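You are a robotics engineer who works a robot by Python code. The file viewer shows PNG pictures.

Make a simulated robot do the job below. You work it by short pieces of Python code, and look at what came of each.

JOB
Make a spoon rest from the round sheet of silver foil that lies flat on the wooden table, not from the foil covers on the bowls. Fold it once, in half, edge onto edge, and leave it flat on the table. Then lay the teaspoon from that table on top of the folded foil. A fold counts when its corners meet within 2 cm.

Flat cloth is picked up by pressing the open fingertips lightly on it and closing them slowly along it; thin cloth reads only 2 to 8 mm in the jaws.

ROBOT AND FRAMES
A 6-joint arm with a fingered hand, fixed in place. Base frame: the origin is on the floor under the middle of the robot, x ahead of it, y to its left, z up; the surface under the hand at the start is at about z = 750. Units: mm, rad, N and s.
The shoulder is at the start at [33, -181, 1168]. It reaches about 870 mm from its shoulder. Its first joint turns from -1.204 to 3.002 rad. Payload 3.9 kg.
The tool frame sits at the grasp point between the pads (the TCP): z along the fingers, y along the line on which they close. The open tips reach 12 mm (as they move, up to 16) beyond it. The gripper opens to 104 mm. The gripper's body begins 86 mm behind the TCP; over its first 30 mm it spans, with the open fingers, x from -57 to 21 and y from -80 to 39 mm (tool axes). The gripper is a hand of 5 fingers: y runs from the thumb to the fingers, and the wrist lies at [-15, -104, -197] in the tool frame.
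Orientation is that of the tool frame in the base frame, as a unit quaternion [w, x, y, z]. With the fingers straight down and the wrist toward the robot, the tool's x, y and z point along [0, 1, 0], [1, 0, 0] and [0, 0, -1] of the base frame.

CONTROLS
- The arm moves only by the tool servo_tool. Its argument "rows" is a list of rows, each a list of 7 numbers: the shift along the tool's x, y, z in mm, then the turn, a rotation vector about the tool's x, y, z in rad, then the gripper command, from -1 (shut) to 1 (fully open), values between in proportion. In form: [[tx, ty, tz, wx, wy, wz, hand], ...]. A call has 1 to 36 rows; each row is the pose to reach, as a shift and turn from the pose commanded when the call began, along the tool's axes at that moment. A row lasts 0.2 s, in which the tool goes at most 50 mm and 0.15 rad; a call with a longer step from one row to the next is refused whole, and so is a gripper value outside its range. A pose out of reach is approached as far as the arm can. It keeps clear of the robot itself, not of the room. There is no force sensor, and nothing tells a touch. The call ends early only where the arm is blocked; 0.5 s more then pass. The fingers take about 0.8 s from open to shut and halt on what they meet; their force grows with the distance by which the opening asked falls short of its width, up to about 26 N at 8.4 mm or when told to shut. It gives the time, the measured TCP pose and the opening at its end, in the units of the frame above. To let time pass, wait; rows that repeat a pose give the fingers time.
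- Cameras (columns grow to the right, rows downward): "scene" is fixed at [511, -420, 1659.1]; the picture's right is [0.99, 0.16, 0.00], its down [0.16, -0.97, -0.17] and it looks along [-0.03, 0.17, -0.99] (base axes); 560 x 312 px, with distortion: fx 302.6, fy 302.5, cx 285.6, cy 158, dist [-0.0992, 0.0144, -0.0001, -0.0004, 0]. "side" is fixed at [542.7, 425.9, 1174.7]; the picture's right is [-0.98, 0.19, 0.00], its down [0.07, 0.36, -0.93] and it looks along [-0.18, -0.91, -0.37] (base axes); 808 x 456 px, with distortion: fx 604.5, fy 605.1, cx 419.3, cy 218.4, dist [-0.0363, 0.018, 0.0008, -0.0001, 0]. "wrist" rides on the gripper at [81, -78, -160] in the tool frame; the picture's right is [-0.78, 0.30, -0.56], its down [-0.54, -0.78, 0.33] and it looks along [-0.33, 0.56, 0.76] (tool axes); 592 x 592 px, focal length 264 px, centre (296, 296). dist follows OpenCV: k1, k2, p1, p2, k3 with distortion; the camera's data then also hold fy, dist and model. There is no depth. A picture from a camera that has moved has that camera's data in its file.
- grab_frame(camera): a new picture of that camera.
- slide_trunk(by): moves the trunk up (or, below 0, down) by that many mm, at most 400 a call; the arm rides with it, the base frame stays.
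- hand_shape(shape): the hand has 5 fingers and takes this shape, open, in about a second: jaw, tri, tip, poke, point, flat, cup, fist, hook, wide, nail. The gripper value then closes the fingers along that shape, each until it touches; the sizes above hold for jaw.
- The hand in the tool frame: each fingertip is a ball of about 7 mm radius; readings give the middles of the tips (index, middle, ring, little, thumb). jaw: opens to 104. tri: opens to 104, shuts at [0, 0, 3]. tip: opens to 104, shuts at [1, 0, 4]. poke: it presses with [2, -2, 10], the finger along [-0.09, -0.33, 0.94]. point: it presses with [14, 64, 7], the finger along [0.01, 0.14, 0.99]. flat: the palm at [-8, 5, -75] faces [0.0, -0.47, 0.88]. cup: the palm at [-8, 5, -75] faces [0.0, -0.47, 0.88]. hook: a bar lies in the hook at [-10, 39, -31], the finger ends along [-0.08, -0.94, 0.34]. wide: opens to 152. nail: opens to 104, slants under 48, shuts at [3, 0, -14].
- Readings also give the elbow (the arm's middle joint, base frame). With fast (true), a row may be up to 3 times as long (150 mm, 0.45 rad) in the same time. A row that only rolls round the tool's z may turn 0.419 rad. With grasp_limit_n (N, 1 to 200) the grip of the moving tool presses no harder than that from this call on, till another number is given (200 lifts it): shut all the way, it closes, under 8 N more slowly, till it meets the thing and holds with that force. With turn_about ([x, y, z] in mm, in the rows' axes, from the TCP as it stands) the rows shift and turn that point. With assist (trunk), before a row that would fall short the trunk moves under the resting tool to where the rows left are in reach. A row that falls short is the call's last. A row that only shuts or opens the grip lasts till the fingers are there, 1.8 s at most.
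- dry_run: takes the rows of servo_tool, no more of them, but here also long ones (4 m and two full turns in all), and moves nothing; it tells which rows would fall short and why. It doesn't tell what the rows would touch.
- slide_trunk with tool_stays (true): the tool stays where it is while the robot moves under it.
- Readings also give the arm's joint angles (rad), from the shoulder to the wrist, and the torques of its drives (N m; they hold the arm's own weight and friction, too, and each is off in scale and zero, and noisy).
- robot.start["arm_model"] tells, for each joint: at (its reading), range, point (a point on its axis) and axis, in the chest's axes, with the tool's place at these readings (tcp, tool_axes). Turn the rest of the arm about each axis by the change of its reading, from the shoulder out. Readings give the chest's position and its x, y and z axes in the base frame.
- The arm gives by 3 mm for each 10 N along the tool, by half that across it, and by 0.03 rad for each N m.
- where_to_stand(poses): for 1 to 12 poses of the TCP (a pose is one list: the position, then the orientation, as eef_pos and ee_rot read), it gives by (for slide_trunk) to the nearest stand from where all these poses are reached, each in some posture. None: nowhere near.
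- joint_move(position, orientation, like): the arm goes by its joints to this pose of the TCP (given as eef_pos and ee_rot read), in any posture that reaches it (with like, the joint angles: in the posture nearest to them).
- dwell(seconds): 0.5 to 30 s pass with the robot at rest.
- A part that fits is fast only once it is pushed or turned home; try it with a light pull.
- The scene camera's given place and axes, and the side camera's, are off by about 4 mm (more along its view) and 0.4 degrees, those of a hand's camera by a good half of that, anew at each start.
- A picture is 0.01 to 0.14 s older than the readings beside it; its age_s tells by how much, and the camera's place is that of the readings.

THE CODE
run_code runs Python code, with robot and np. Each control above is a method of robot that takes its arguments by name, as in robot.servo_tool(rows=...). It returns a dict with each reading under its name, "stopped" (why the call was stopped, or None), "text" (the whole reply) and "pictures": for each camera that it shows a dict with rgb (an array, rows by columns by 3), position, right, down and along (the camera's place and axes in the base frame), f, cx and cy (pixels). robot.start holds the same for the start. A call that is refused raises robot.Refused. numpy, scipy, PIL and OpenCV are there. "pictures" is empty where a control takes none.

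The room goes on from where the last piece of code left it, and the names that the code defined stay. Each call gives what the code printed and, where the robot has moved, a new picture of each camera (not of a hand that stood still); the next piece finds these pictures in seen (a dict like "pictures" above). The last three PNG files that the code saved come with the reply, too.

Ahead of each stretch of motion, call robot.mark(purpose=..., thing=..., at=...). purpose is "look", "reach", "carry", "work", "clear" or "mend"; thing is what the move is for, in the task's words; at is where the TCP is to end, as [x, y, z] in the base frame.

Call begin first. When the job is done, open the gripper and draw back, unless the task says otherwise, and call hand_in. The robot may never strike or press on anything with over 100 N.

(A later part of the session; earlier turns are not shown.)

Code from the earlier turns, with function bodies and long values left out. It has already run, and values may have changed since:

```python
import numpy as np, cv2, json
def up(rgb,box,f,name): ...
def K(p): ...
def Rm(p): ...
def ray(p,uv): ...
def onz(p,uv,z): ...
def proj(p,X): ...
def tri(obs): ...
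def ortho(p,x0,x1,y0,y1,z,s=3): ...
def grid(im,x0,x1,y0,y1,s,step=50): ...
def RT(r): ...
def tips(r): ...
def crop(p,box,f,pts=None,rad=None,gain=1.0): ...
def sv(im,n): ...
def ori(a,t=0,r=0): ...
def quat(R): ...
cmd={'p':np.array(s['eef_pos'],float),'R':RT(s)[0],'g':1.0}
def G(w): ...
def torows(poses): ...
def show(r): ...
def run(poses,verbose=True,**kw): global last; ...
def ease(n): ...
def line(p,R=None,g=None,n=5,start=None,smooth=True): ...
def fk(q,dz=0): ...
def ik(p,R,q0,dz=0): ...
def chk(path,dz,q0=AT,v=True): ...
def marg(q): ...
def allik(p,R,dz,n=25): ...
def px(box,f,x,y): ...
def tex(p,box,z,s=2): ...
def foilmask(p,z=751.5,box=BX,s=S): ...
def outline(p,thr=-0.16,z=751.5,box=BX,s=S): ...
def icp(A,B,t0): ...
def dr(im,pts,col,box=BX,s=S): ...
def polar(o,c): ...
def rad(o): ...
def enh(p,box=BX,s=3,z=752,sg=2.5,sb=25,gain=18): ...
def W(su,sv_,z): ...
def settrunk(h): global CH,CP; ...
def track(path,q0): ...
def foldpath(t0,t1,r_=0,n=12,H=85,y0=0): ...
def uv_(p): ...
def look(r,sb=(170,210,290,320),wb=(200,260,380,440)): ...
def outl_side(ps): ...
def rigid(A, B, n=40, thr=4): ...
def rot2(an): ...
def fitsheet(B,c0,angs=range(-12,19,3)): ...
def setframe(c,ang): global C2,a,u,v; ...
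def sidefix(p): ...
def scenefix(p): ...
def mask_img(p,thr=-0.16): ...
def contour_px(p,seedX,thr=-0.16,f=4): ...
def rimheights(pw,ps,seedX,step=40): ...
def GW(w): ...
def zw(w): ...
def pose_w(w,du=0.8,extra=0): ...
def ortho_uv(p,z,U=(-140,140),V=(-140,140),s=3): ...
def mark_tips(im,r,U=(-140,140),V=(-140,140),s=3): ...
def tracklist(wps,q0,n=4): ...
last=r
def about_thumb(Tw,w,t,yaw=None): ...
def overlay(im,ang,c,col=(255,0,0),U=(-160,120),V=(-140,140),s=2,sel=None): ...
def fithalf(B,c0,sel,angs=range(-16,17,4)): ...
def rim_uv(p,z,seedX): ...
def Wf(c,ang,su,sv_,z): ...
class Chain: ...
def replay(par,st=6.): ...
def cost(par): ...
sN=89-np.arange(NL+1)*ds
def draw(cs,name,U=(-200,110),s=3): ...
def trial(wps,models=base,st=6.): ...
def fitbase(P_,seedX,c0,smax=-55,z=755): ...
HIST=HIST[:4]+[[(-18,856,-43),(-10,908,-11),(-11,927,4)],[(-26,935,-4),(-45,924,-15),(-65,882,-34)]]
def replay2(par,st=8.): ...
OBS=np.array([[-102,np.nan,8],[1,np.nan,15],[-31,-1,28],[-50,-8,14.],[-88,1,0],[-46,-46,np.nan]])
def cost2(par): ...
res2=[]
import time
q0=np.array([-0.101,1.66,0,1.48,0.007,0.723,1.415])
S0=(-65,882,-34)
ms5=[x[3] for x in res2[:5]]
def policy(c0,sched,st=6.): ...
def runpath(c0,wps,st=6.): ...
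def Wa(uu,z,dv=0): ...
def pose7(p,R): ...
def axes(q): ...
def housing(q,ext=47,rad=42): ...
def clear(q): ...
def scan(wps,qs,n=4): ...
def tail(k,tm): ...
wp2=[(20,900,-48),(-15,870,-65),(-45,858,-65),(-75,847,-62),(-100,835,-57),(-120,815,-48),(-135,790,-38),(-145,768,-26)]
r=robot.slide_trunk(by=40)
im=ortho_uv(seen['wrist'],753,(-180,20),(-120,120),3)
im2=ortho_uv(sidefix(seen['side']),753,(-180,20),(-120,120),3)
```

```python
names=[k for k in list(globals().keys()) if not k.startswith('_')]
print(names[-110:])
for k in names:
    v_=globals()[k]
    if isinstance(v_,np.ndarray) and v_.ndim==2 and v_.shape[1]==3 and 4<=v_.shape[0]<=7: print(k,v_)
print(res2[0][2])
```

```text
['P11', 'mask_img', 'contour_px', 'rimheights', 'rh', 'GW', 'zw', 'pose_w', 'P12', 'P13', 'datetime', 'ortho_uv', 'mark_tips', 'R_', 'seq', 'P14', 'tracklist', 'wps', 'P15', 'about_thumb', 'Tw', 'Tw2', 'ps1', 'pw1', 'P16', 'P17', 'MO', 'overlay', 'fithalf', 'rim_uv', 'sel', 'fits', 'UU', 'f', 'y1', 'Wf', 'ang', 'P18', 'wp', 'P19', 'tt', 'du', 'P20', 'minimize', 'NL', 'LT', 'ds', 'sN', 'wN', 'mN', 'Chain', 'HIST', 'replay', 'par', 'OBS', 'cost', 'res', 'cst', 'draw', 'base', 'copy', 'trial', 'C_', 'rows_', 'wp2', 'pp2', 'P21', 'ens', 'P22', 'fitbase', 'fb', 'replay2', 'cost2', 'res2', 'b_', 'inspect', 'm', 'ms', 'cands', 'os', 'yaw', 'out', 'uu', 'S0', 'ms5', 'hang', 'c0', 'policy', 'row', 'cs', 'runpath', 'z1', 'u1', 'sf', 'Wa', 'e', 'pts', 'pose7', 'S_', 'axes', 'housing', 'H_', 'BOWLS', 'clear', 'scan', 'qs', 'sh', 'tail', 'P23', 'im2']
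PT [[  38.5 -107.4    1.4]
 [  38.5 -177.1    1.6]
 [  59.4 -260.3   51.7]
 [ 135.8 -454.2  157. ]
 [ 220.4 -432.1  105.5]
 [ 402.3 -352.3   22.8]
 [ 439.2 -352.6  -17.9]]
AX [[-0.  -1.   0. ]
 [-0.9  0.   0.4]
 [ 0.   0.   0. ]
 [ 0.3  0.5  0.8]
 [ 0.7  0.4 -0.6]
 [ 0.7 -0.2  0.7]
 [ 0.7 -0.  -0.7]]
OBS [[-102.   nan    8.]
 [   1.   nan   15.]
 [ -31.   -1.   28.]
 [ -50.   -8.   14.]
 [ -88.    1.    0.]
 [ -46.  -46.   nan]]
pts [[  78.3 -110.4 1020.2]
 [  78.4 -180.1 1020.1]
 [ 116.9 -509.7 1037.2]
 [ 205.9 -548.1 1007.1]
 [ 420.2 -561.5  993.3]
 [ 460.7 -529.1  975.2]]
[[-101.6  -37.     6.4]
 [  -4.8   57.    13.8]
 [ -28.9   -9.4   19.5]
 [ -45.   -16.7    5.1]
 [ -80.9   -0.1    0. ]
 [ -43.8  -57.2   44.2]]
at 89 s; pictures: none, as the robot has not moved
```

```python
import multiprocessing as mp
HIST3=HIST+[[(-65,882,-34),(-64,920.6,-34)]]
def rep3(par,st=8.):
    c=Chain(*par);o=[]
    for i,h in enumerate(HIST3):
        c.go(h,st);x=list(c.obs())
        if i in(4,6): x=[c.x[-1],c.z[-1],0] if i==4 else [c.x[-1],c.x.max(),0]
        o.append(x)
    return c,np.array(o)
OBS3=np.vstack([OBS,[-107,-48,np.nan]]);OBS3[4,2]=np.nan
def c3(o): 
    w_=np.ones_like(OBS3);w_[:,1:]=.6;w_[4:,0]=1.5
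    return float(np.nansum((w_*(o-OBS3))**2))
rng=np.random.default_rng(3);res3=[];t0=time.time()
while time.time()-t0<190:
    par=(np.exp(rng.uniform(np.log(7),np.log(22))),1/np.exp(rng.uniform(np.log(40),np.log(200))),rng.uniform(.2,.5),rng.uniform(.3,.9),rng.uniform(-25,25))
    c,o=rep3(par);res3.append((c3(o),par,o,c))
res3.sort(key=lambda x:x[0])
for x in res3[:10]: print(round(x[0]),np.round([x[1][0],1/x[1][1],*x[1][2:]],2),x[2][:,0].round(),x[2][:,1].round())
print(len(res3))
```

```text
1590 [ 15.8  56.4   0.4   0.7 -22.4] [-104.   -6.  -33.  -36.  -76.  -42. -126.] [-37.  57. -10. -15.  -0. -53. -59.]
1622 [ 17.4 187.3   0.4   0.5   0.5] [-108.  -10.  -39.  -57.  -71.  -31. -105.] [-37.  57. -10. -21.   8. -40. -44.]
1637 [15.2 72.4  0.4  0.7  8.5] [-104.   -6.  -35.  -31.  -69.  -39. -116.] [-37.  57. -10. -14.  -0. -46. -50.]
1645 [ 12.9 180.7   0.2   0.6   8.4] [-106.   -7.  -32.  -49.  -64.  -40. -111.] [-37.  57. -10. -20.   2. -49. -50.]
1678 [ 16.7 164.5   0.2   0.8  -5.3] [-108.   -9.  -41.  -62.  -66.  -42. -112.] [-37.  57. -11. -21.   1. -47. -48.]
1702 [14.9 51.9  0.3  0.7 11. ] [-102.   -5.  -31.  -43.  -79.  -45. -131.] [-37.  57.  -9. -16.  -0. -56. -61.]
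1738 [ 13.1  57.9   0.3   0.9 -24.5] [-104.   -5.  -35.  -55.  -80.  -49. -130.] [-37.  57. -10. -20.  -0. -60. -60.]
1773 [10.7 45.9  0.3  0.4 17.9] [-100.   -2.  -23.  -44.  -74.  -42. -128.] [-37.  57.  -8. -16.  -0. -58. -61.]
1782 [13.  40.6  0.2  0.6 17.4] [-100.   -2.  -30.  -55.  -77.  -49. -130.] [-37.  57.  -9. -19.  -0. -62. -61.]
1809 [ 20.7 155.1   0.4   0.8  16. ] [-108.  -11.  -44.  -58.  -72.  -29. -106.] [-37.  57. -11. -21.   5. -37. -43.]
63
at 89 s; pictures: none, as the robot has not moved
```

```python
t0=time.time()
ms8=[x[3] for x in res3[:8]]
S1=(-64,920.6,-34)
end=[(-100,835,-57),(-120,815,-48),(-135,790,-38),(-145,768,-26)]
sc={'plan':[S1,(20,900,-48),(-15,870,-65),(-45,858,-65),(-75,847,-62)]+end,
    'high':[S1,(40,925,-45),(25,905,-68),(-5,880,-68),(-40,862,-66),(-75,847,-62)]+end,
    'higher':[S1,(40,940,-30),(35,925,-55),(20,905,-68),(-10,880,-68),(-45,862,-66),(-75,847,-62)]+end,
    'far':[S1,(70,930,-45),(50,905,-68),(5,880,-68),(-40,862,-66),(-75,847,-62)]+end}
ims=[]
for k,s_ in sc.items():
    row=[]
    for c0 in ms8:
        c,cs,g=runpath(c0,s_,7.);row.append(draw(cs[-7:],None,(-180,50),.8)[30:]);print(k,g[-8:],round(sN[c.x.argmax()]))
    ims.append(np.hstack(row));print()
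sv(np.vstack(ims),'a');print(time.time()-t0)
```

```text
plan [80, 71, 76, 81, 77, 68, 53, 42] 12
plan [71, 76, 71, 41, 17, -3, -17, -25] -27
plan [75, 71, 77, 82, 81, 68, 53, 43] 12
plan [73, 86, 92, 90, 66, 46, 31, 31] 12
plan [75, 89, 99, 111, 121, 133, 167, 179] 89
plan [84, 74, 80, 89, 91, 79, 64, 54] 21
plan [84, 82, 92, 102, 109, 106, 91, 78] 31
plan [81, 78, 86, 96, 103, 88, 73, 63] 31

high [38, 63, 74, 81, 77, 68, 53, 42] 12
high [42, 68, 79, 52, 27, 7, -7, -15] -17
high [34, 64, 76, 84, 83, 69, 54, 43] 12
high [55, 78, 92, 101, 84, 64, 50, 51] 21
high [54, 81, 96, 112, 122, 134, 167, 180] 89
high [42, 65, 78, 89, 91, 79, 64, 54] 21
high [52, 75, 92, 109, 120, 138, 165, 180] 79
high [53, 73, 88, 102, 117, 140, 170, 182] 89

higher [31, 63, 74, 82, 77, 68, 53, 42] 12
higher [44, 69, 79, 57, 32, 13, -2, -10] -17
higher [27, 64, 76, 85, 83, 69, 54, 43] 12
higher [56, 78, 92, 102, 91, 71, 56, 51] 21
higher [55, 81, 96, 112, 122, 134, 167, 180] 89
higher [35, 65, 78, 90, 91, 79, 64, 54] 21
higher [51, 75, 92, 109, 120, 138, 165, 180] 79
higher [53, 73, 87, 102, 116, 140, 170, 182] 89

far [36, 63, 74, 82, 77, 68, 53, 42] 12
far [45, 68, 79, 51, 26, 7, -8, -16] -17
far [34, 64, 76, 84, 83, 69, 54, 43] 12
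far [56, 78, 92, 101, 91, 71, 56, 51] 21
far [55, 81, 96, 112, 121, 134, 167, 180] 89
far [40, 65, 77, 89, 92, 79, 64, 54] 21
far [52, 75, 92, 109, 120, 138, 166, 180] 79
far [53, 73, 87, 102, 116, 140, 170, 182] 89

91.60410022735596
at 89 s; pictures: a.png
```

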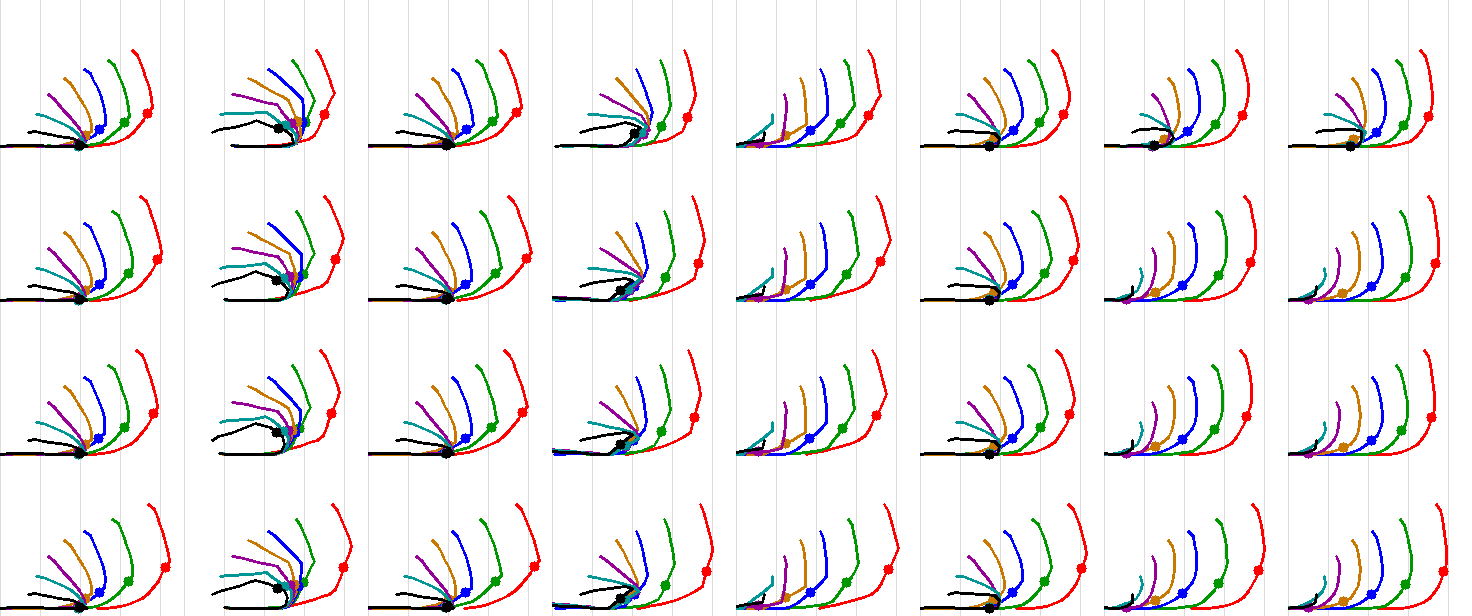

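```python
t0=time.time()
ms7=[res3[i][3] for i in (0,1,2,3,4,6)]
end=[(-105,835,-60),(-125,820,-53),(-140,790,-38),(-150,768,-26)]
sc={'p0':[S1,(30,905,0),(10,885,-20),(-15,870,-38),(-45,858,-52),(-75,847,-62)]+end,
    'p25':[S1,(30,905,25),(10,885,-5),(-15,870,-28),(-45,858,-46),(-75,847,-60)]+end,
    'p25e':[S1,(30,905,25),(10,885,-25),(-15,872,-48),(-45,860,-60),(-75,848,-65)]+end,
    'p25h':[S1,(30,935,25),(20,905,-10),(-5,880,-40),(-40,862,-58),(-75,848,-65)]+end,
    'p0low':[S1,(50,870,0),(40,865,-20),(10,862,-45),(-30,856,-60),(-70,848,-65)]+end}
ims=[]
for k,s_ in sc.items():
    row=[]
    for c0 in ms7:
        c,cs,g=runpath(c0,s_,7.);row.append(draw(cs[-8:],None,(-200,60),.9)[30:]);print(k,g[-8:],round(sN[c.x.argmax()]))
    ims.append(np.hstack(row));print()
sv(np.vstack(ims),'a');print(time.time()-t0)
```

```text
p0 [85, 86, 84, 81, 74, 71, 56, 46] 12
p0 [82, 77, 58, 29, 2, -12, -27, -33] -27
p0 [83, 82, 79, 76, 74, 68, 53, 43] 12
p0 [83, 86, 89, 62, 32, 16, 2, -3] -8
p0 [90, 89, 99, 103, 107, 118, 96, 84] 31
p0 [91, 96, 99, 101, 101, 89, 71, 61] 21

p25 [84, 82, 76, 68, 51, 31, 16, 6] -8
p25 [72, 76, 58, 28, 1, -13, -28, -34] -27
p25 [81, 77, 74, 72, 68, 52, 38, 28] 2
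p25 [75, 86, 89, 61, 31, 14, -1, -8] -17
p25 [82, 89, 99, 101, 99, 109, 79, 69] 31
p25 [90, 92, 91, 73, 44, 24, 9, 1] -8

p25e [76, 68, 67, 66, 52, 32, 17, 7] -8
p25e [65, 76, 64, 34, 5, -10, -25, -32] -27
p25e [72, 70, 74, 75, 75, 68, 53, 43] 12
p25e [74, 84, 91, 72, 43, 23, 8, 1] -8
p25e [77, 88, 98, 107, 116, 127, 167, 179] 89
p25e [80, 79, 86, 74, 45, 25, 9, 0] -8

p25h [61, 66, 68, 66, 51, 32, 17, 7] -8
p25h [44, 68, 70, 35, 6, -9, -24, -31] -27
p25h [57, 64, 74, 74, 74, 68, 53, 43] 12
p25h [55, 78, 91, 71, 41, 22, 7, 1] -8
p25h [55, 81, 96, 106, 115, 126, 127, 116] 60
p25h [68, 74, 85, 73, 44, 24, 9, 0] -8

p0low [109, 86, 79, 77, 74, 71, 56, 46] 12
p0low [107, 78, 43, 23, 3, -12, -27, -33] -27
p0low [105, 81, 74, 73, 73, 68, 53, 43] 12
p0low [105, 89, 74, 43, 21, 5, -10, -17] -17
p0low [110, 96, 101, 103, 112, 123, 113, 101] 41
p0low [114, 99, 96, 94, 94, 79, 63, 52] 21

95.81744766235352
at 89 s; pictures: a.png
```

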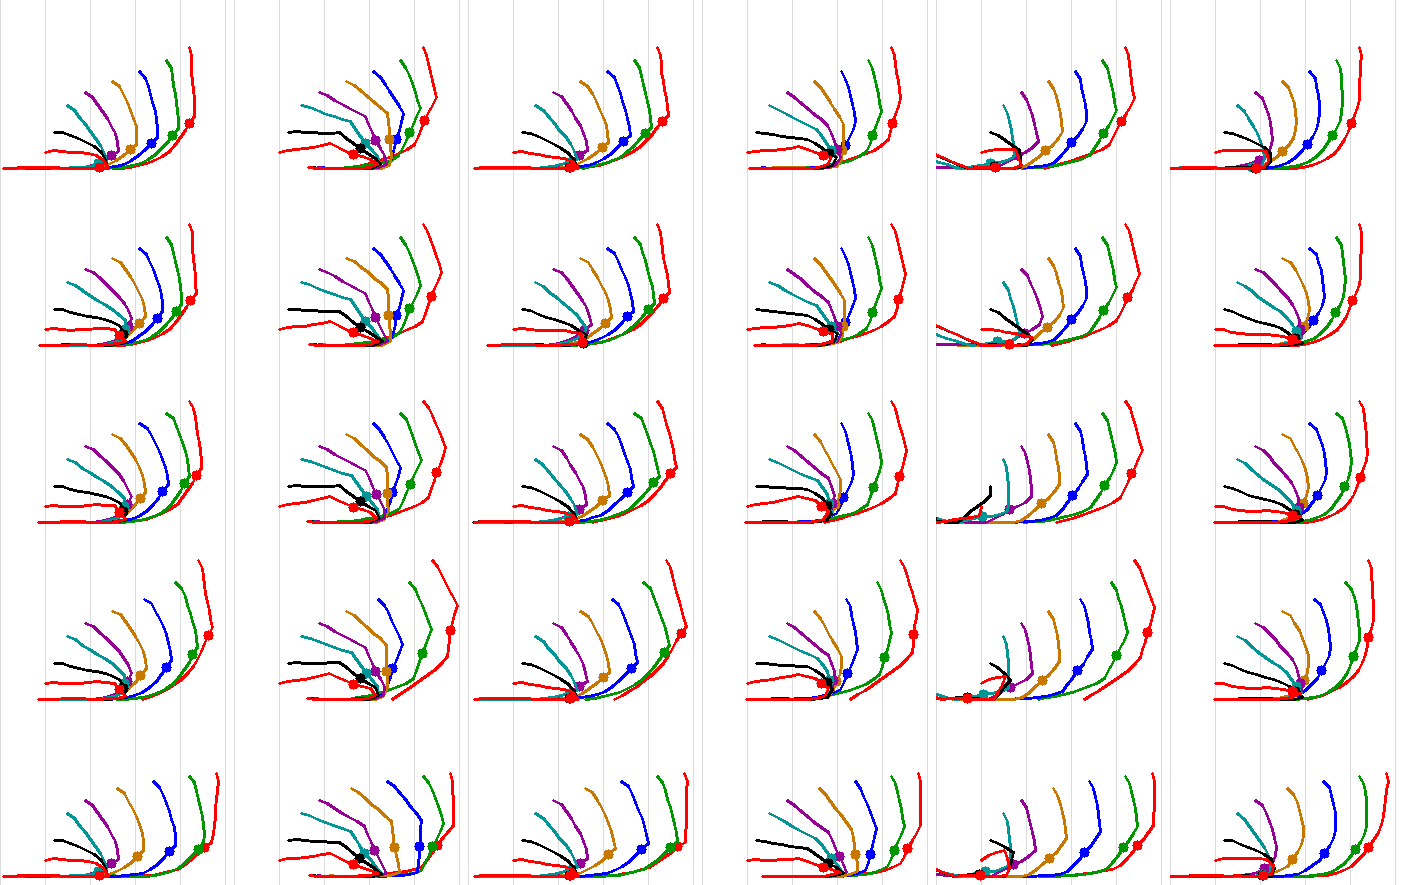

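```python
from scipy.interpolate import PchipInterpolator
qn=np.array(r['joint angles']) if 'joint angles' in r else None
print([k for k in r.keys()])
qn=np.array([-0.29,1.778,0.0,1.489,0.279,0.712,1.223])
def spline(keys,g=-1):
    # keys: (row, u, v, z, yaw, tilt)
    K=np.array(keys,float);f=PchipInterpolator(K[:,0],K[:,1:])
    return [(W(x[0],x[1],x[2]),ori(x[3],x[4]),g) for x in f(np.arange(1,int(K[-1,0])+1))]
u0=uv_(cmd['p'][None])[0];print(u0)
keys=[(0,u0[0],u0[1],u0[2],38.5,-34),(5,-12,7,915,36,-3),(10,30,7,905,35,22),(15,10,7,885,35,-5),(19,-15,8,870,34,-28),(23,-45,9,858,34,-47)]
path=spline(keys)
q=qn.copy()
for p,R,g in path:
    q,e=ik(p,R,q);print(uv_(p[None])[0].round(),round(e,1),q.round(2).tolist(),np.round(clear(q)))
rw=np.array(torows(path))
print(max(np.linalg.norm((b[1]*a_[1].inv()).as_rotvec()) for a_,b in zip(path[:-1],path[1:])))
print(robot.dry_run(rows=torows(path))['text'])
```

```text
['stopped', 'text', 'clock', 'eef_pos', 'ee_rot', 'grip_width', 'shape', 'fingertips', 'joint angles', 'joint torques', 'elbow', 'trunk travel left (down, up)', 'chest position', 'chest axes', 'pictures']
[-63.6   7.5 921.3]
[-53.   7. 920.] 0.0 [-0.34, 1.89, 0.0, 1.47, 0.29, 0.68, 1.28] [186. 191.]
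[-42.   7. 919.] 0.0 [-0.38, 1.99, 0.0, 1.45, 0.25, 0.66, 1.39] [206. 217.]
[-31.   7. 918.] 0.0 [-0.43, 2.09, 0.0, 1.41, 0.21, 0.66, 1.5] [225. 245.]
[-21.   7. 917.] 0.0 [-0.48, 2.19, 0.0, 1.36, 0.17, 0.68, 1.61] [243. 255.]
[-12.   7. 915.] 0.0 [-0.53, 2.28, 0.0, 1.29, 0.12, 0.72, 1.71] [260. 257.]
[ -2.   7. 913.] 0.0 [-0.59, 2.38, 0.0, 1.21, 0.08, 0.79, 1.82] [277. 261.]
[  9.   7. 912.] 0.0 [-0.66, 2.47, 0.0, 1.09, 0.04, 0.88, 1.92] [295. 267.]
[ 20.   7. 910.] 0.0 [-0.74, 2.56, 0.0, 0.95, 0.01, 0.99, 2.0] [308. 274.]
[ 27.   7. 907.] 13.8 [-0.75, 2.57, 0.0, 0.94, -0.01, 1.0, 2.02] [308. 274.]
[ 30.   7. 905.] 20.0 [-0.76, 2.57, 0.0, 0.95, -0.02, 1.0, 2.03] [306. 272.]
[ 29.   7. 902.] 13.9 [-0.76, 2.57, 0.0, 0.95, -0.0, 0.98, 2.02] [302. 269.]
[ 25.   7. 898.] 0.0 [-0.77, 2.56, 0.0, 0.96, 0.04, 0.96, 1.99] [294. 263.]
[ 21.   7. 894.] 0.0 [-0.71, 2.49, 0.0, 1.1, 0.11, 0.83, 1.88] [273. 250.]
[ 15.   7. 889.] 0.0 [-0.65, 2.4, 0.0, 1.23, 0.21, 0.71, 1.73] [247. 241.]
[ 10.   7. 885.] 0.0 [-0.62, 2.32, 0.0, 1.33, 0.33, 0.63, 1.56] [223. 235.]
[  5.   7. 881.] 0.0 [-0.59, 2.25, 0.0, 1.41, 0.46, 0.58, 1.39] [202. 236.]
[ -2.   7. 877.] 0.0 [-0.57, 2.18, 0.0, 1.49, 0.61, 0.54, 1.18] [181. 243.]
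[ -8.   8. 873.] 0.0 [-0.55, 2.11, 0.0, 1.55, 0.77, 0.53, 0.98] [163. 234.]
[-15.   8. 870.] 0.0 [-0.55, 2.05, 0.0, 1.59, 0.9, 0.56, 0.8] [147. 225.]
[-22.   8. 867.] 0.0 [-0.55, 2.01, 0.0, 1.61, 1.0, 0.62, 0.67] [133. 218.]
[-29.   8. 864.] 0.0 [-0.58, 1.97, 0.0, 1.62, 1.07, 0.7, 0.57] [118. 201.]
[-37.   9. 861.] 0.0 [-0.61, 1.95, 0.0, 1.62, 1.13, 0.79, 0.5] [103. 180.]
[-45.   9. 858.] 0.0 [-0.66, 1.94, 0.0, 1.61, 1.18, 0.9, 0.43] [ 88. 161.]
0.1246527965820309
would fall short: row 9, 10, 11 (row 9: joint 2 at its end (1 is at the shoulder); short by 8.0 mm and 0.07 rad; another posture of the arm reaches the last pose; with assist the robot looks for a place from which the rows are in reach)
fingertips at the last pose, as now bent (base frame): [[583.0, -410.0, 862.0], [589.0, -426.0, 862.0], [595.0, -441.0, 861.0], [597.0, -458.0, 870.0], [578.0, -420.0, 858.0]]
at 89 s; pictures: scene, wrist, side
```

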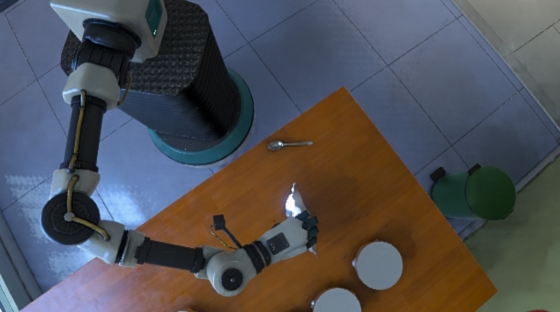

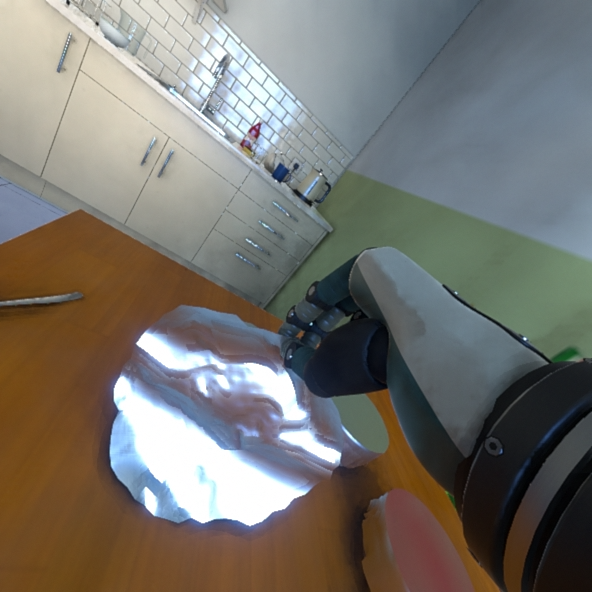

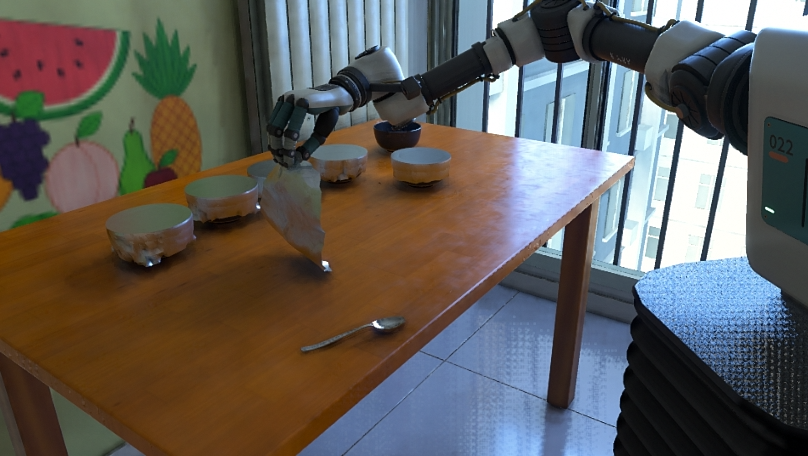

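```python
keys=[(0,u0[0],u0[1],u0[2],38.5,-34),(4,-22,6,914,36,-7),(9,20,4,899,34,16),(13,7,5,884,34,-6),(17,-16,6,870,34,-29),(21,-48,8,858,34,-48)]
path=spline(keys)
print(max(np.linalg.norm((b[1]*a_[1].inv()).as_rotvec()) for a_,b in zip([(0,cmd['R'])]+path[:-1],path)))
d=robot.dry_run(rows=torows(path))['text'];print(d)
if 'fall short' not in d.split('\n')[0] or 'no row' in d.lower():
    robot.mark(purpose='work',thing='round sheet of foil',at=list(map(float,path[-1][0])))
    r=run(path)
```

```text
0.13182536869542325
every row is in reach
fingertips at the last pose, as now bent (base frame): [[581.0, -413.0, 863.0], [587.0, -429.0, 862.0], [593.0, -444.0, 861.0], [596.0, -461.0, 870.0], [576.0, -423.0, 858.0]]
t 93.3 stopped None pos [ 576.3 -422.4  858.3] err [-2.2 -0.7  0.3] roterr(deg) [ 0.2  0.2 -0. ] w 2.9
 tips tool [[6.3, 7.7, 4.1], [-11.1, 5.3, 1.9], [-26.8, 1.6, -0.2], [-42.2, 3.9, -12.0], [0.5, -2.0, 0.1]]
 tips world [[579.6, -412.6, 861.3], [586.6, -428.8, 860.9], [592.0, -444.1, 859.5], [594.7, -461.0, 869.0], [575.0, -422.7, 856.7]]
 q [-0.627, 1.895, 0.0, 1.623, 1.141, 0.876, 0.443] tau [10.15, 9.13, -0.32, -4.29, 0.19, 0.87, -0.04]
at 93 s; pictures: scene, wrist, side
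```

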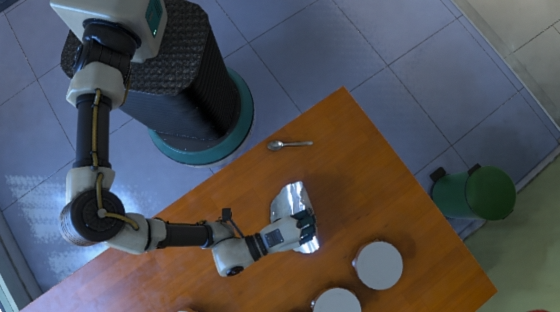

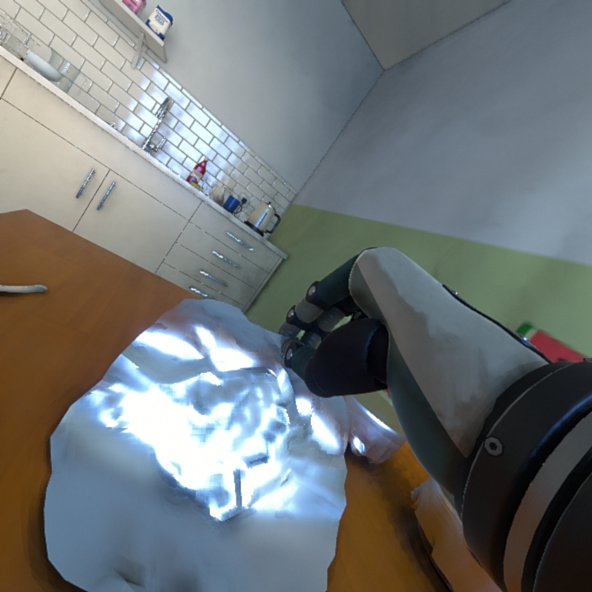

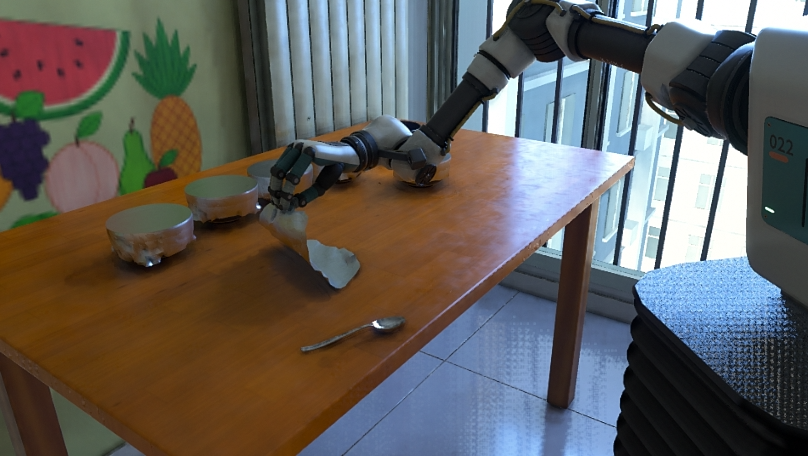

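```python
P24=dict(seen)
fb=fitbase(seen,W(-110,10,753)[None],(-45,0),smax=-45)
U=(-200,60)
im=ortho_uv(seen['wrist'],754,U,(-130,130),2);im2=ortho_uv(sidefix(seen['side']),754,U,(-130,130),2)
f=fb['wrist'];overlay(im,f[1],f[2],U=U,V=(-130,130));overlay(im2,f[1],f[2],U=U,V=(-130,130))
sv(np.hstack([im,im2]),'a')
sv(crop(seen['side'],(230,150,380,300),6,None,7,1.6),'b')
sv(crop(seen['scene'],(245,165,345,265),9,None,7,1.2),'c')
```

```text
wrist (2.68, -11.4, array([-47.8,   5. ])) landing [-144.6   30.6] rim [-149.5   31.6]
side (1.58, -11.8, array([-48.1,   5.7])) landing [-144.7   32. ] rim [-149.6   33.1]
at 93 s; pictures: a.png, b.png, c.png
```

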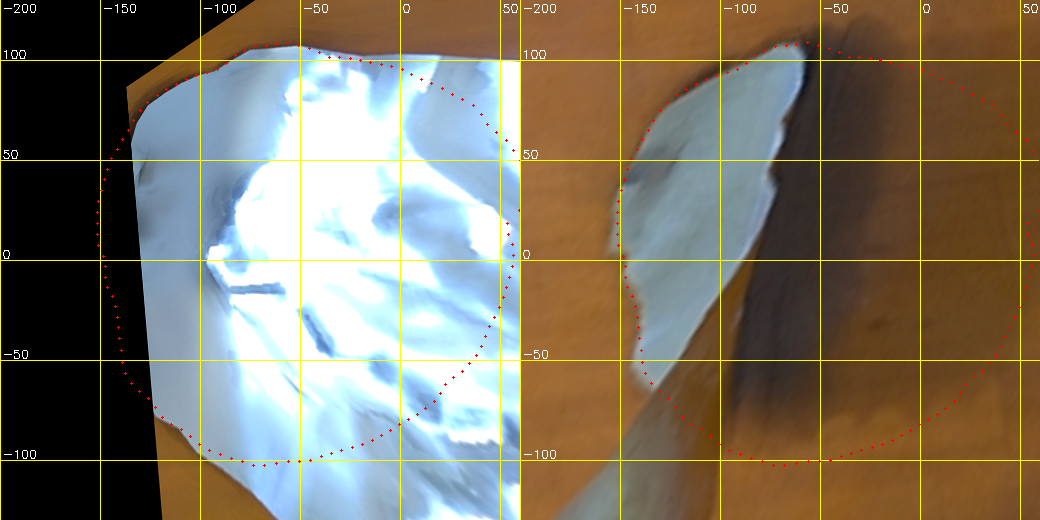

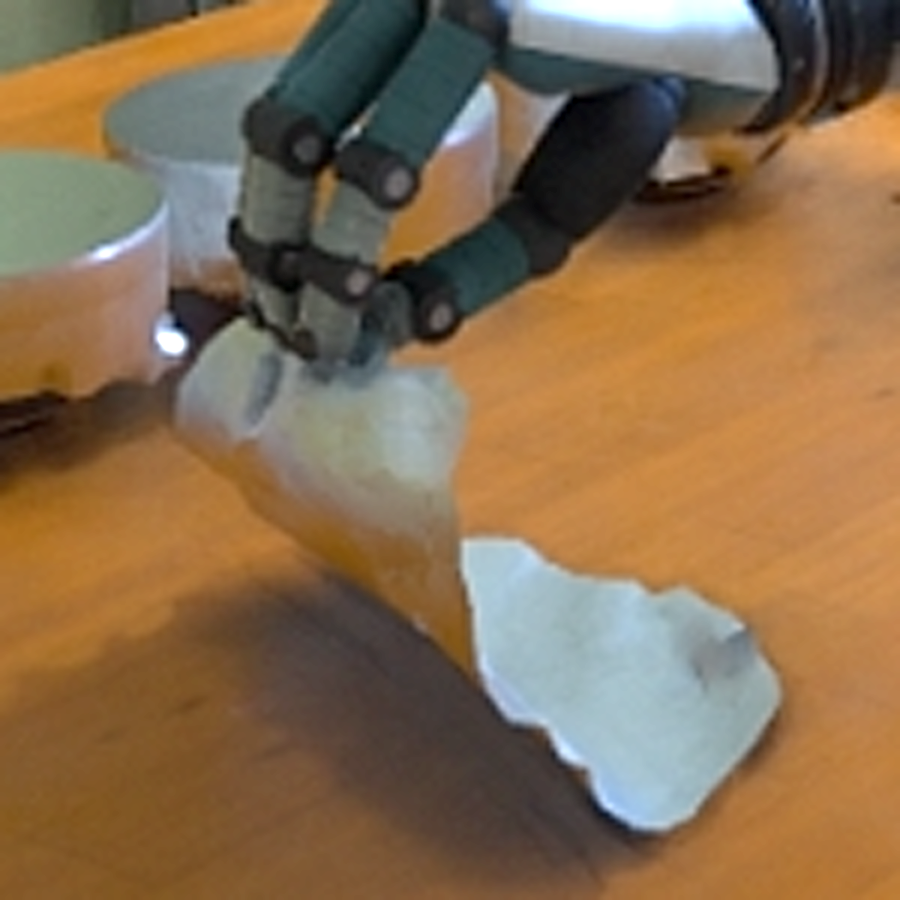

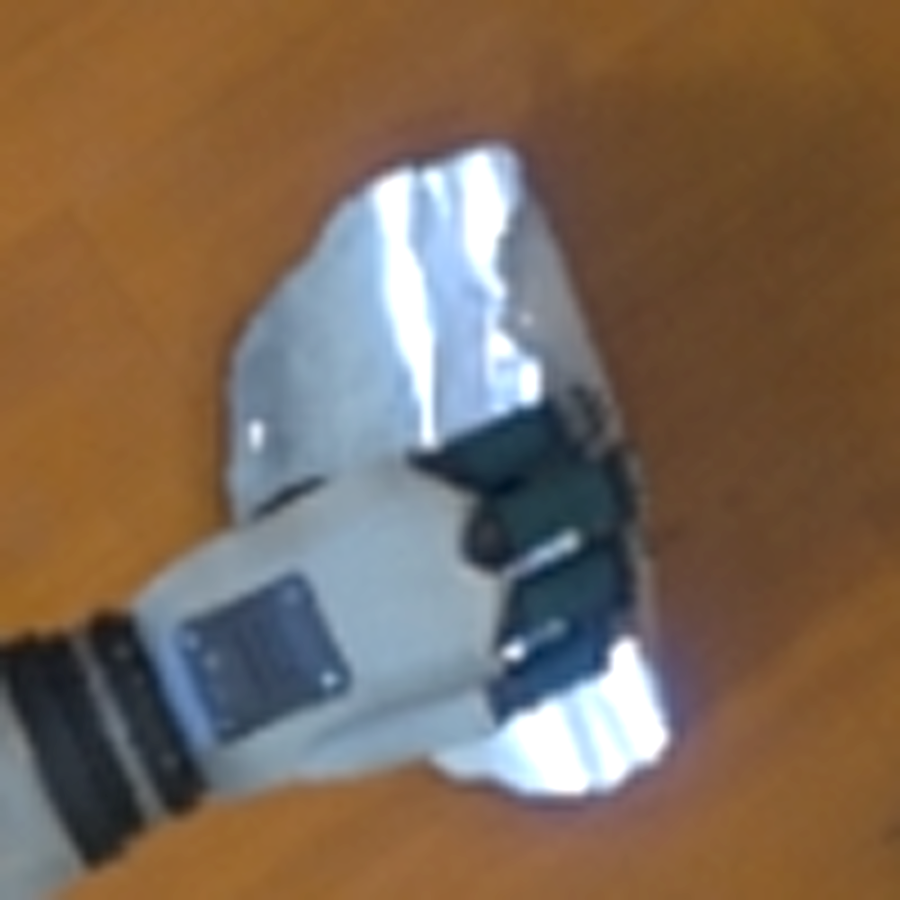

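```python
HIST4=HIST3+[[(-64,920.6,-34),(-22,914,-7),(20,899,16),(7,884,-6),(-16,870,-29),(-50,858,-48)]]
# side-edge of the standing sheet, from the scene silhouette
sf=scenefix(seen['scene'])
for px_ in [(245+560/9,165+270/9),(245+620/9,165+430/9),(245+660/9,165+680/9),(245+510/9,165+150/9)]:
    print([uv_(onz(sf,np.array([px_]),z))[0].round().tolist() for z in (790,810)])
def rep4(par,st=9.):
    c=Chain(*par);o=[]
    for i,h in enumerate(HIST4):
        c.go(h,st);x=list(c.obs())
        if i==4: x=[c.x[-1],c.z[-1],0]
        if i>=6: x=[c.x[-1],c.x.max(),0]
        o.append(x)
    return c,np.array(o)
OBS4=np.vstack([OBS3,[-151,-27,np.nan]])
def c4(o): 
    w_=np.ones_like(OBS4);w_[:,1:]=.6;w_[4]=.7;w_[5:,0]=1.5;w_[7]=[3,1.5,0]
    return float(np.nansum((w_*(o-OBS4))**2))
rng=np.random.default_rng(5);res4=[];t0=time.time()
while time.time()-t0<190:
    par=(np.exp(rng.uniform(np.log(8),np.log(24))),1/np.exp(rng.uniform(np.log(50),np.log(250))),rng.uniform(.12,.36),rng.uniform(.25,.9),rng.uniform(-25,25))
    c,o=rep4(par);res4.append((c4(o),par,o,c))
res4.sort(key=lambda x:x[0])
for x in res4[:8]: print(round(x[0]),np.round([x[1][0],1/x[1][1],x[1][2]*10,x[1][3]*10,x[1][4]],1),x[2][:,0].round(),x[2][:,1].round())
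print(len(res4))
```

```text
[[-21.0, 52.0, 790.0], [-23.0, 52.0, 810.0]]
[[-27.0, -1.0, 790.0], [-29.0, -0.0, 810.0]]
[[-52.0, -76.0, 790.0], [-53.0, -73.0, 810.0]]
[[-18.0, 93.0, 790.0], [-19.0, 92.0, 810.0]]
1197 [ 14.2 123.7   2.4   6.5 -12.6] [-106.   -7.  -39.  -57.  -68.  -40. -115. -144.] [-37.  57. -10. -20.  -0. -46. -49. -34.]
1230 [ 13.9 160.7   2.5   4.6  -0.3] [-106.   -8.  -33.  -55.  -62.  -41. -112. -145.] [-37.  57. -10. -21.   2. -48. -49. -36.]
1262 [  9.8 188.1   1.6   5.1 -21.3] [-104.   -3.  -27.  -49.  -62.  -47. -116. -151.] [-37.  57.  -9. -20.  -0. -54. -53. -42.]
1290 [ 10.  162.6   1.8   3.8  -8.8] [-104.   -3.  -25.  -50.  -60.  -46. -117. -150.] [-37.  57.  -8. -20.  -0. -53. -53. -41.]
1364 [ 12.3 180.6   2.1   7.1   5.6] [-106.   -7.  -31.  -51.  -62.  -42. -112. -144.] [-37.  57.  -9. -20.   1. -50. -50. -37.]
1386 [ 18.  112.    2.9   7.  -24.7] [-107.   -9.  -45.  -58.  -75.  -46. -120. -146.] [-37.  57. -11. -21.  -0. -51. -53. -36.]
1439 [ 11.4 183.    2.    3.5   9.9] [-104.   -5.  -28.  -61.  -58.  -46. -115. -151.] [-37.  57.  -9. -21.   0. -53. -52. -42.]
1482 [ 8.1 54.9  1.3  8.6 15.9] [ -99.   -1.  -31.  -54.  -72.  -47. -124. -151.] [-37.  57.  -9. -19.  -0. -60. -60. -41.]
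67
at 93 s; pictures: none, as the robot has not moved
```

```python
t0=time.time()
ms6=[x[3] for x in res4[:5]]
S2=(-50,858,-48)
sc={'a':[S2,(-70,850,-62),(-95,838,-64),(-120,822,-56),(-140,800,-45),(-150,780,-35)],
    'b':[S2,(-65,856,-68),(-95,846,-68),(-120,830,-62),(-145,805,-48),(-155,780,-35)],
    'c':[S2,(-60,840,-52),(-75,825,-58),(-95,812,-52),(-115,795,-43),(-125,780,-35)],
    'd':[S2,(-20,850,15),(-45,845,-20),(-75,840,-48),(-105,832,-63),(-130,815,-52),(-150,780,-35)],
    'e':[S2,(-20,860,15),(-45,858,-20),(-75,854,-48),(-105,846,-68),(-130,825,-58),(-155,780,-35)]}
ims=[]
for k,s_ in sc.items():
    row=[]
    for c0 in ms6:
        c,cs,g=runpath(c0,s_,6.);row.append(draw(cs[-7:],None,(-250,10),1.05)[90:]);print(k,g,round(sN[c.x.argmax()]))
    ims.append(np.hstack(row));print()
sv(np.vstack(ims),'a');print(time.time()-t0)
```

```text
a [95, 99, 97, 102, 87, 72] 31
a [95, 90, 67, 46, 35, 32] 12
a [101, 95, 83, 58, 41, 35] 12
a [100, 107, 104, 82, 62, 54] 21
a [94, 76, 51, 29, 13, 6] -8

b [95, 94, 102, 107, 103, 81] 31
b [95, 94, 94, 73, 48, 38] 12
b [101, 99, 100, 84, 59, 49] 21
b [100, 101, 109, 101, 76, 64] 21
b [94, 82, 56, 31, 6, -2] -8

c [95, 101, 90, 93, 75, 65] 21
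c [95, 97, 83, 64, 55, 54] 21
c [101, 102, 88, 68, 56, 53] 21
c [100, 109, 94, 74, 60, 55] 21
c [94, 92, 77, 58, 50, 50] 21

d [95, 134, 117, 93, 78, 81, 67] 21
d [95, 130, 111, 83, 65, 54, 40] 12
d [101, 133, 114, 87, 72, 58, 40] 12
d [100, 128, 111, 88, 78, 69, 54] 21
d [94, 130, 112, 83, 64, 52, 38] 12

e [95, 127, 104, 96, 91, 95, 71] 31
e [95, 121, 97, 89, 60, 35, 10] -8
e [101, 120, 99, 97, 74, 49, 23] 2
e [100, 118, 99, 102, 96, 76, 51] 21
e [94, 120, 96, 69, 42, 17, -15] -17

37.20210886001587
at 93 s; pictures: a.png
```

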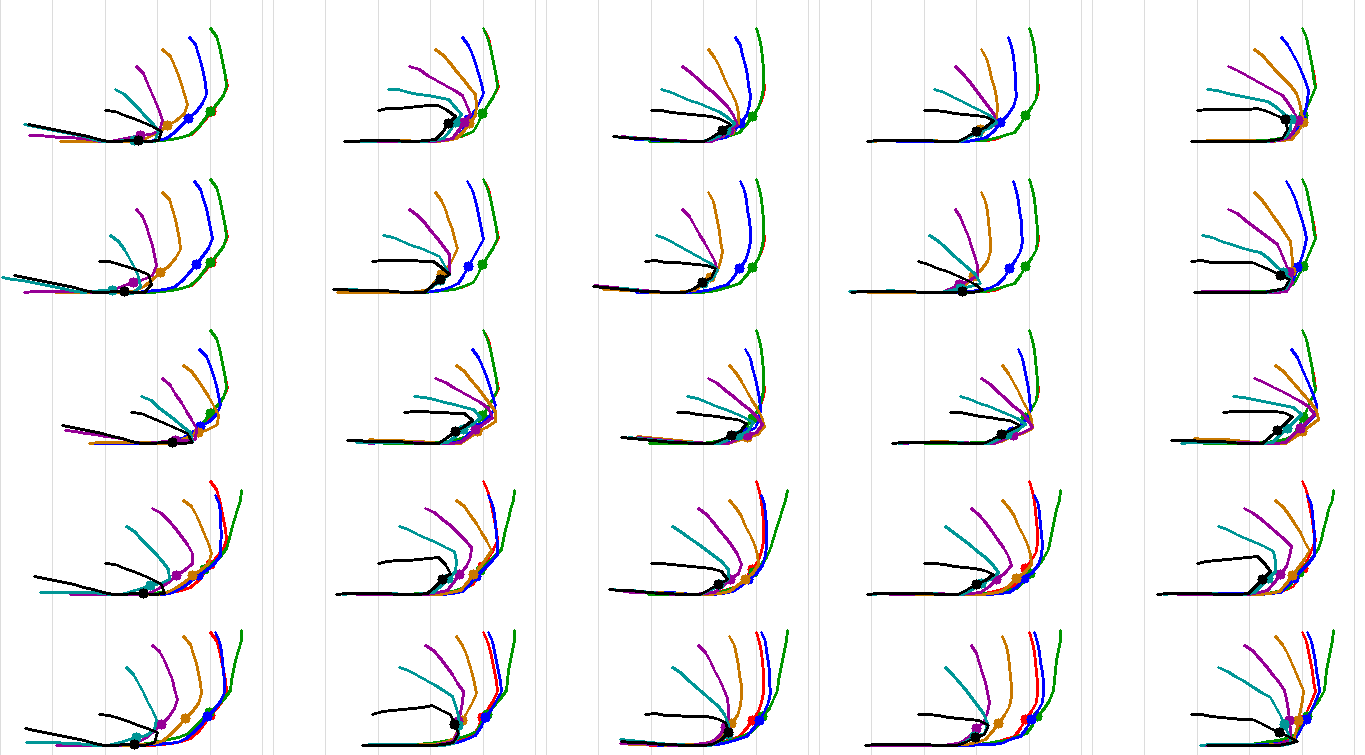

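```python
qn=np.array(last['joint angles'])
def Wb(uu,z,dv=0): return W(uu,9+(-49-uu)*np.tan(np.radians(12.5))+dv,z)
wp3=[(-70,850,-60),(-95,839,-64),(-120,823,-56),(-140,800,-44),(-150,780,-33),(-160,766,-22)]
for yaw in (28,31,34):
    print(yaw,scan([(cmd['p'],cmd['R'])]+[(Wb(uu,z),ori(yaw,t)) for uu,z,t in wp3],qn,3)[0])
```

```text
28 e0 m0.39 t50 b117 | e0 m0.30 t25 b98 | e1 m0.38 t13 b87 | e15 m0.74 t7 b85 | e19 m0.78 t10 b91 | e20 m0.83 t25 b78
31 e0 m0.34 t45 b111 | e0 m0.25 t21 b89 | e0 m0.32 t24 b79 | e9 m0.75 t9 b84 | e13 m0.79 t12 b88 | e15 m0.84 t28 b74
34 e0 m0.29 t41 b107 | e0 m0.20 t17 b83 | e0 m0.26 t20 b72 | e3 m0.51 t12 b74 | e8 m0.80 t15 b86 | e10 m0.84 t30 b70
at 93 s; pictures: none, as the robot has not moved
```

```python
def vb(uu): return 9+(-49-uu)*np.tan(np.radians(12.5))
keys=[(0,-48,8,858,34,-48),(3,-70,vb(-70),851,33,-59),(7,-98,vb(-98),840,32,-64)]
path=spline(keys)
d=robot.dry_run(rows=torows(path))['text'];print(d)
if d.startswith('every row'):
    robot.mark(purpose='work',thing='round sheet of foil',at=list(map(float,path[-1][0])))
    r=run(path)
    ps,pw=look(r,(230,150,400,310),(0,250,400,592))
```

```text
every row is in reach
fingertips at the last pose, as now bent (base frame): [[533.0, -433.0, 847.0], [539.0, -449.0, 845.0], [545.0, -464.0, 843.0], [544.0, -482.0, 850.0], [529.0, -443.0, 840.0]]
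t 95.2 stopped None pos [ 529.6 -441.5  841.3] err [-1.4  0.   1.3] roterr(deg) [-0.1  0.   0.5] w 2.9
 tips tool [[6.3, 7.7, 4.1], [-11.1, 5.3, 1.9], [-26.8, 1.6, -0.2], [-42.2, 3.9, -12.0], [0.5, -2.0, 0.1]]
 tips world [[532.2, -432.4, 846.4], [539.0, -448.7, 845.2], [544.4, -463.8, 842.8], [544.6, -482.0, 850.1], [528.7, -441.5, 839.5]]
 q [-0.881, 1.892, 0.0, 1.59, 1.328, 1.342, 0.236] tau [9.43, 6.14, -0.3, -4.22, 0.17, 0.96, -0.02]
at 95 s; pictures: scene, wrist, side, a.png, b.png
```

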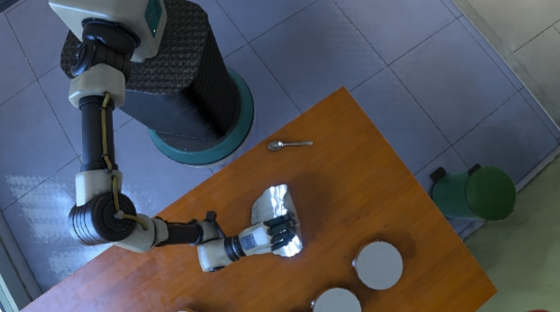

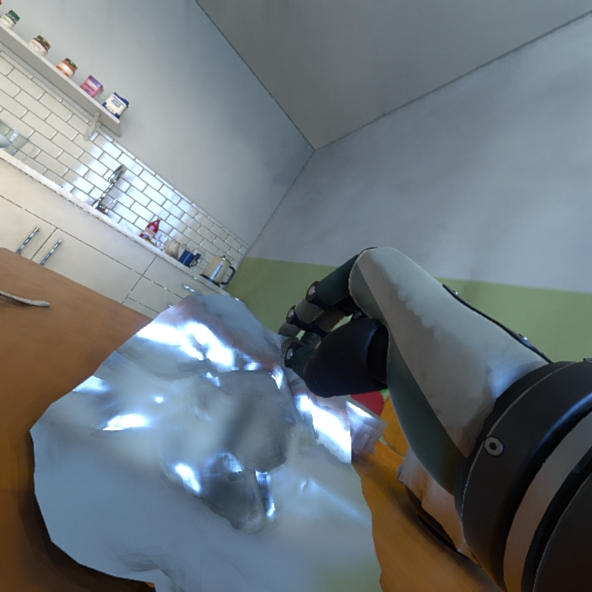

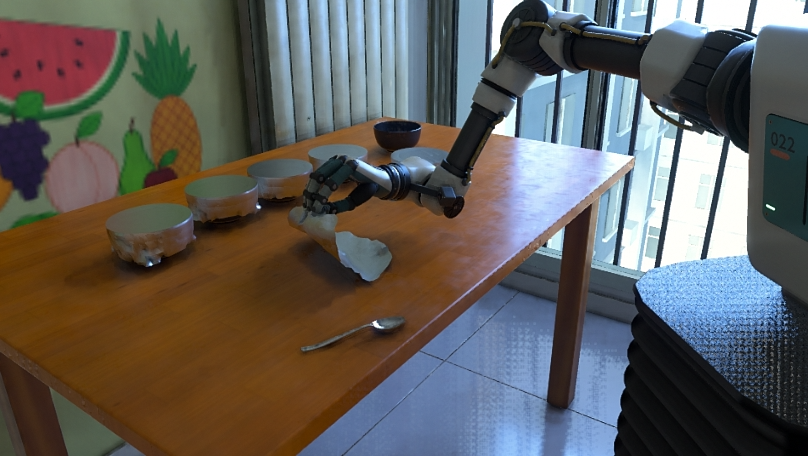

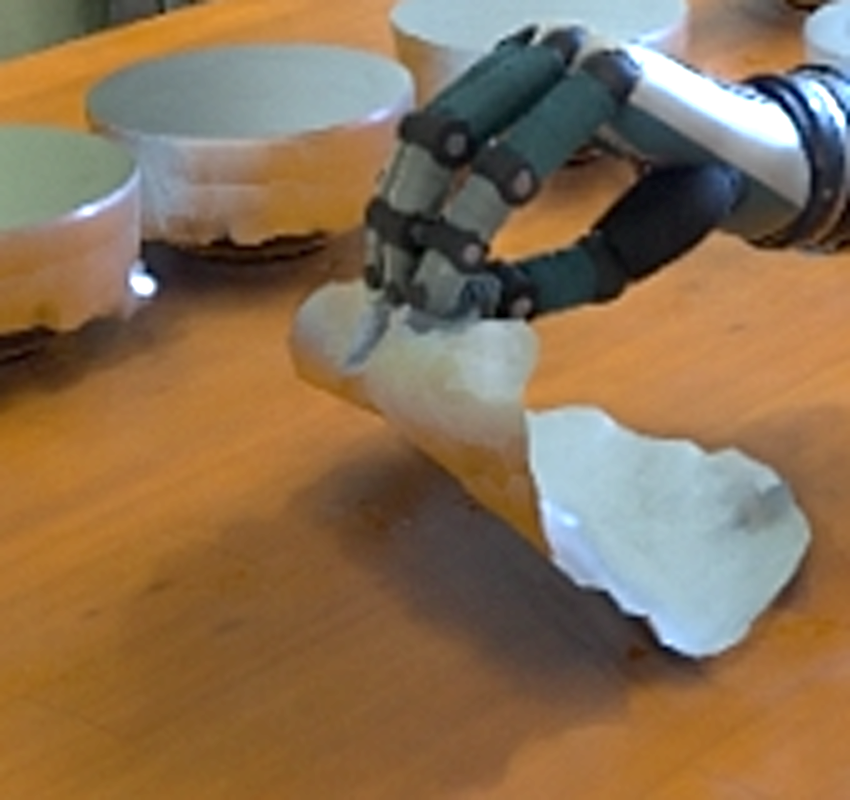

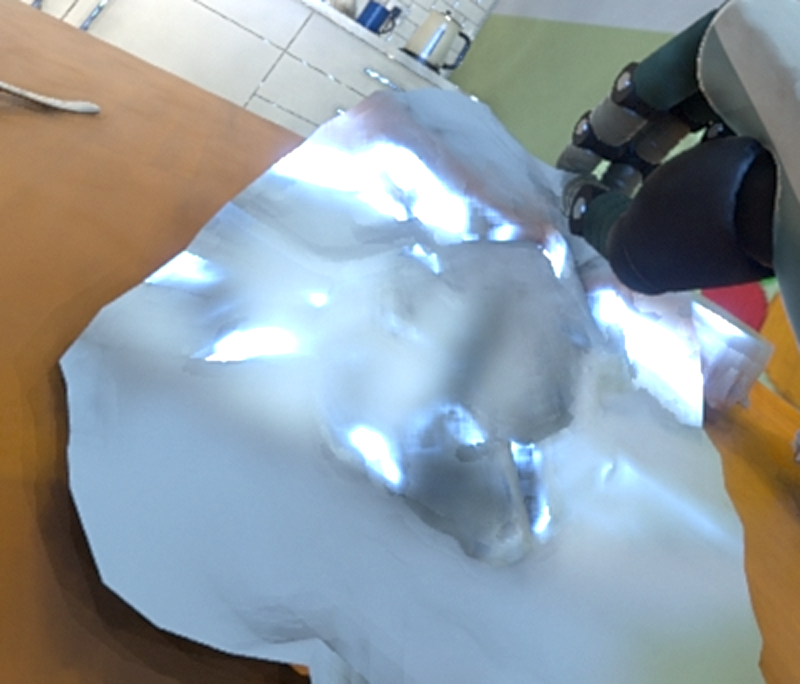

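```python
P25=dict(seen)
fb=fitbase(seen,W(-160,30,753)[None],(-95,15),smax=-45,z=757)
U=(-240,20);V=(-110,150)
im=ortho_uv(scenefix(seen['scene']),765,U,V,2);im2=ortho_uv(sidefix(seen['side']),757,U,V,2)
f=fb['side'];overlay(im,f[1],f[2],U=U,V=V);overlay(im2,f[1],f[2],U=U,V=V)
sv(np.hstack([im,im2]),'a')
print(uv_(np.array([last['eef_pos']])))
S_=sidefix(seen['side']);Wc=seen['wrist']
```

```text
wrist (2.85, -15.4, array([-100.3,   23.1])) landing [-195.2   55.4] rim [-200.    56.8]
side (1.87, -14.2, array([-105.2,   20.3])) landing [-200.7   50.7] rim [-205.6   51.9]
[[-99.1  20.7 841.3]]
at 95 s; pictures: a.png
```

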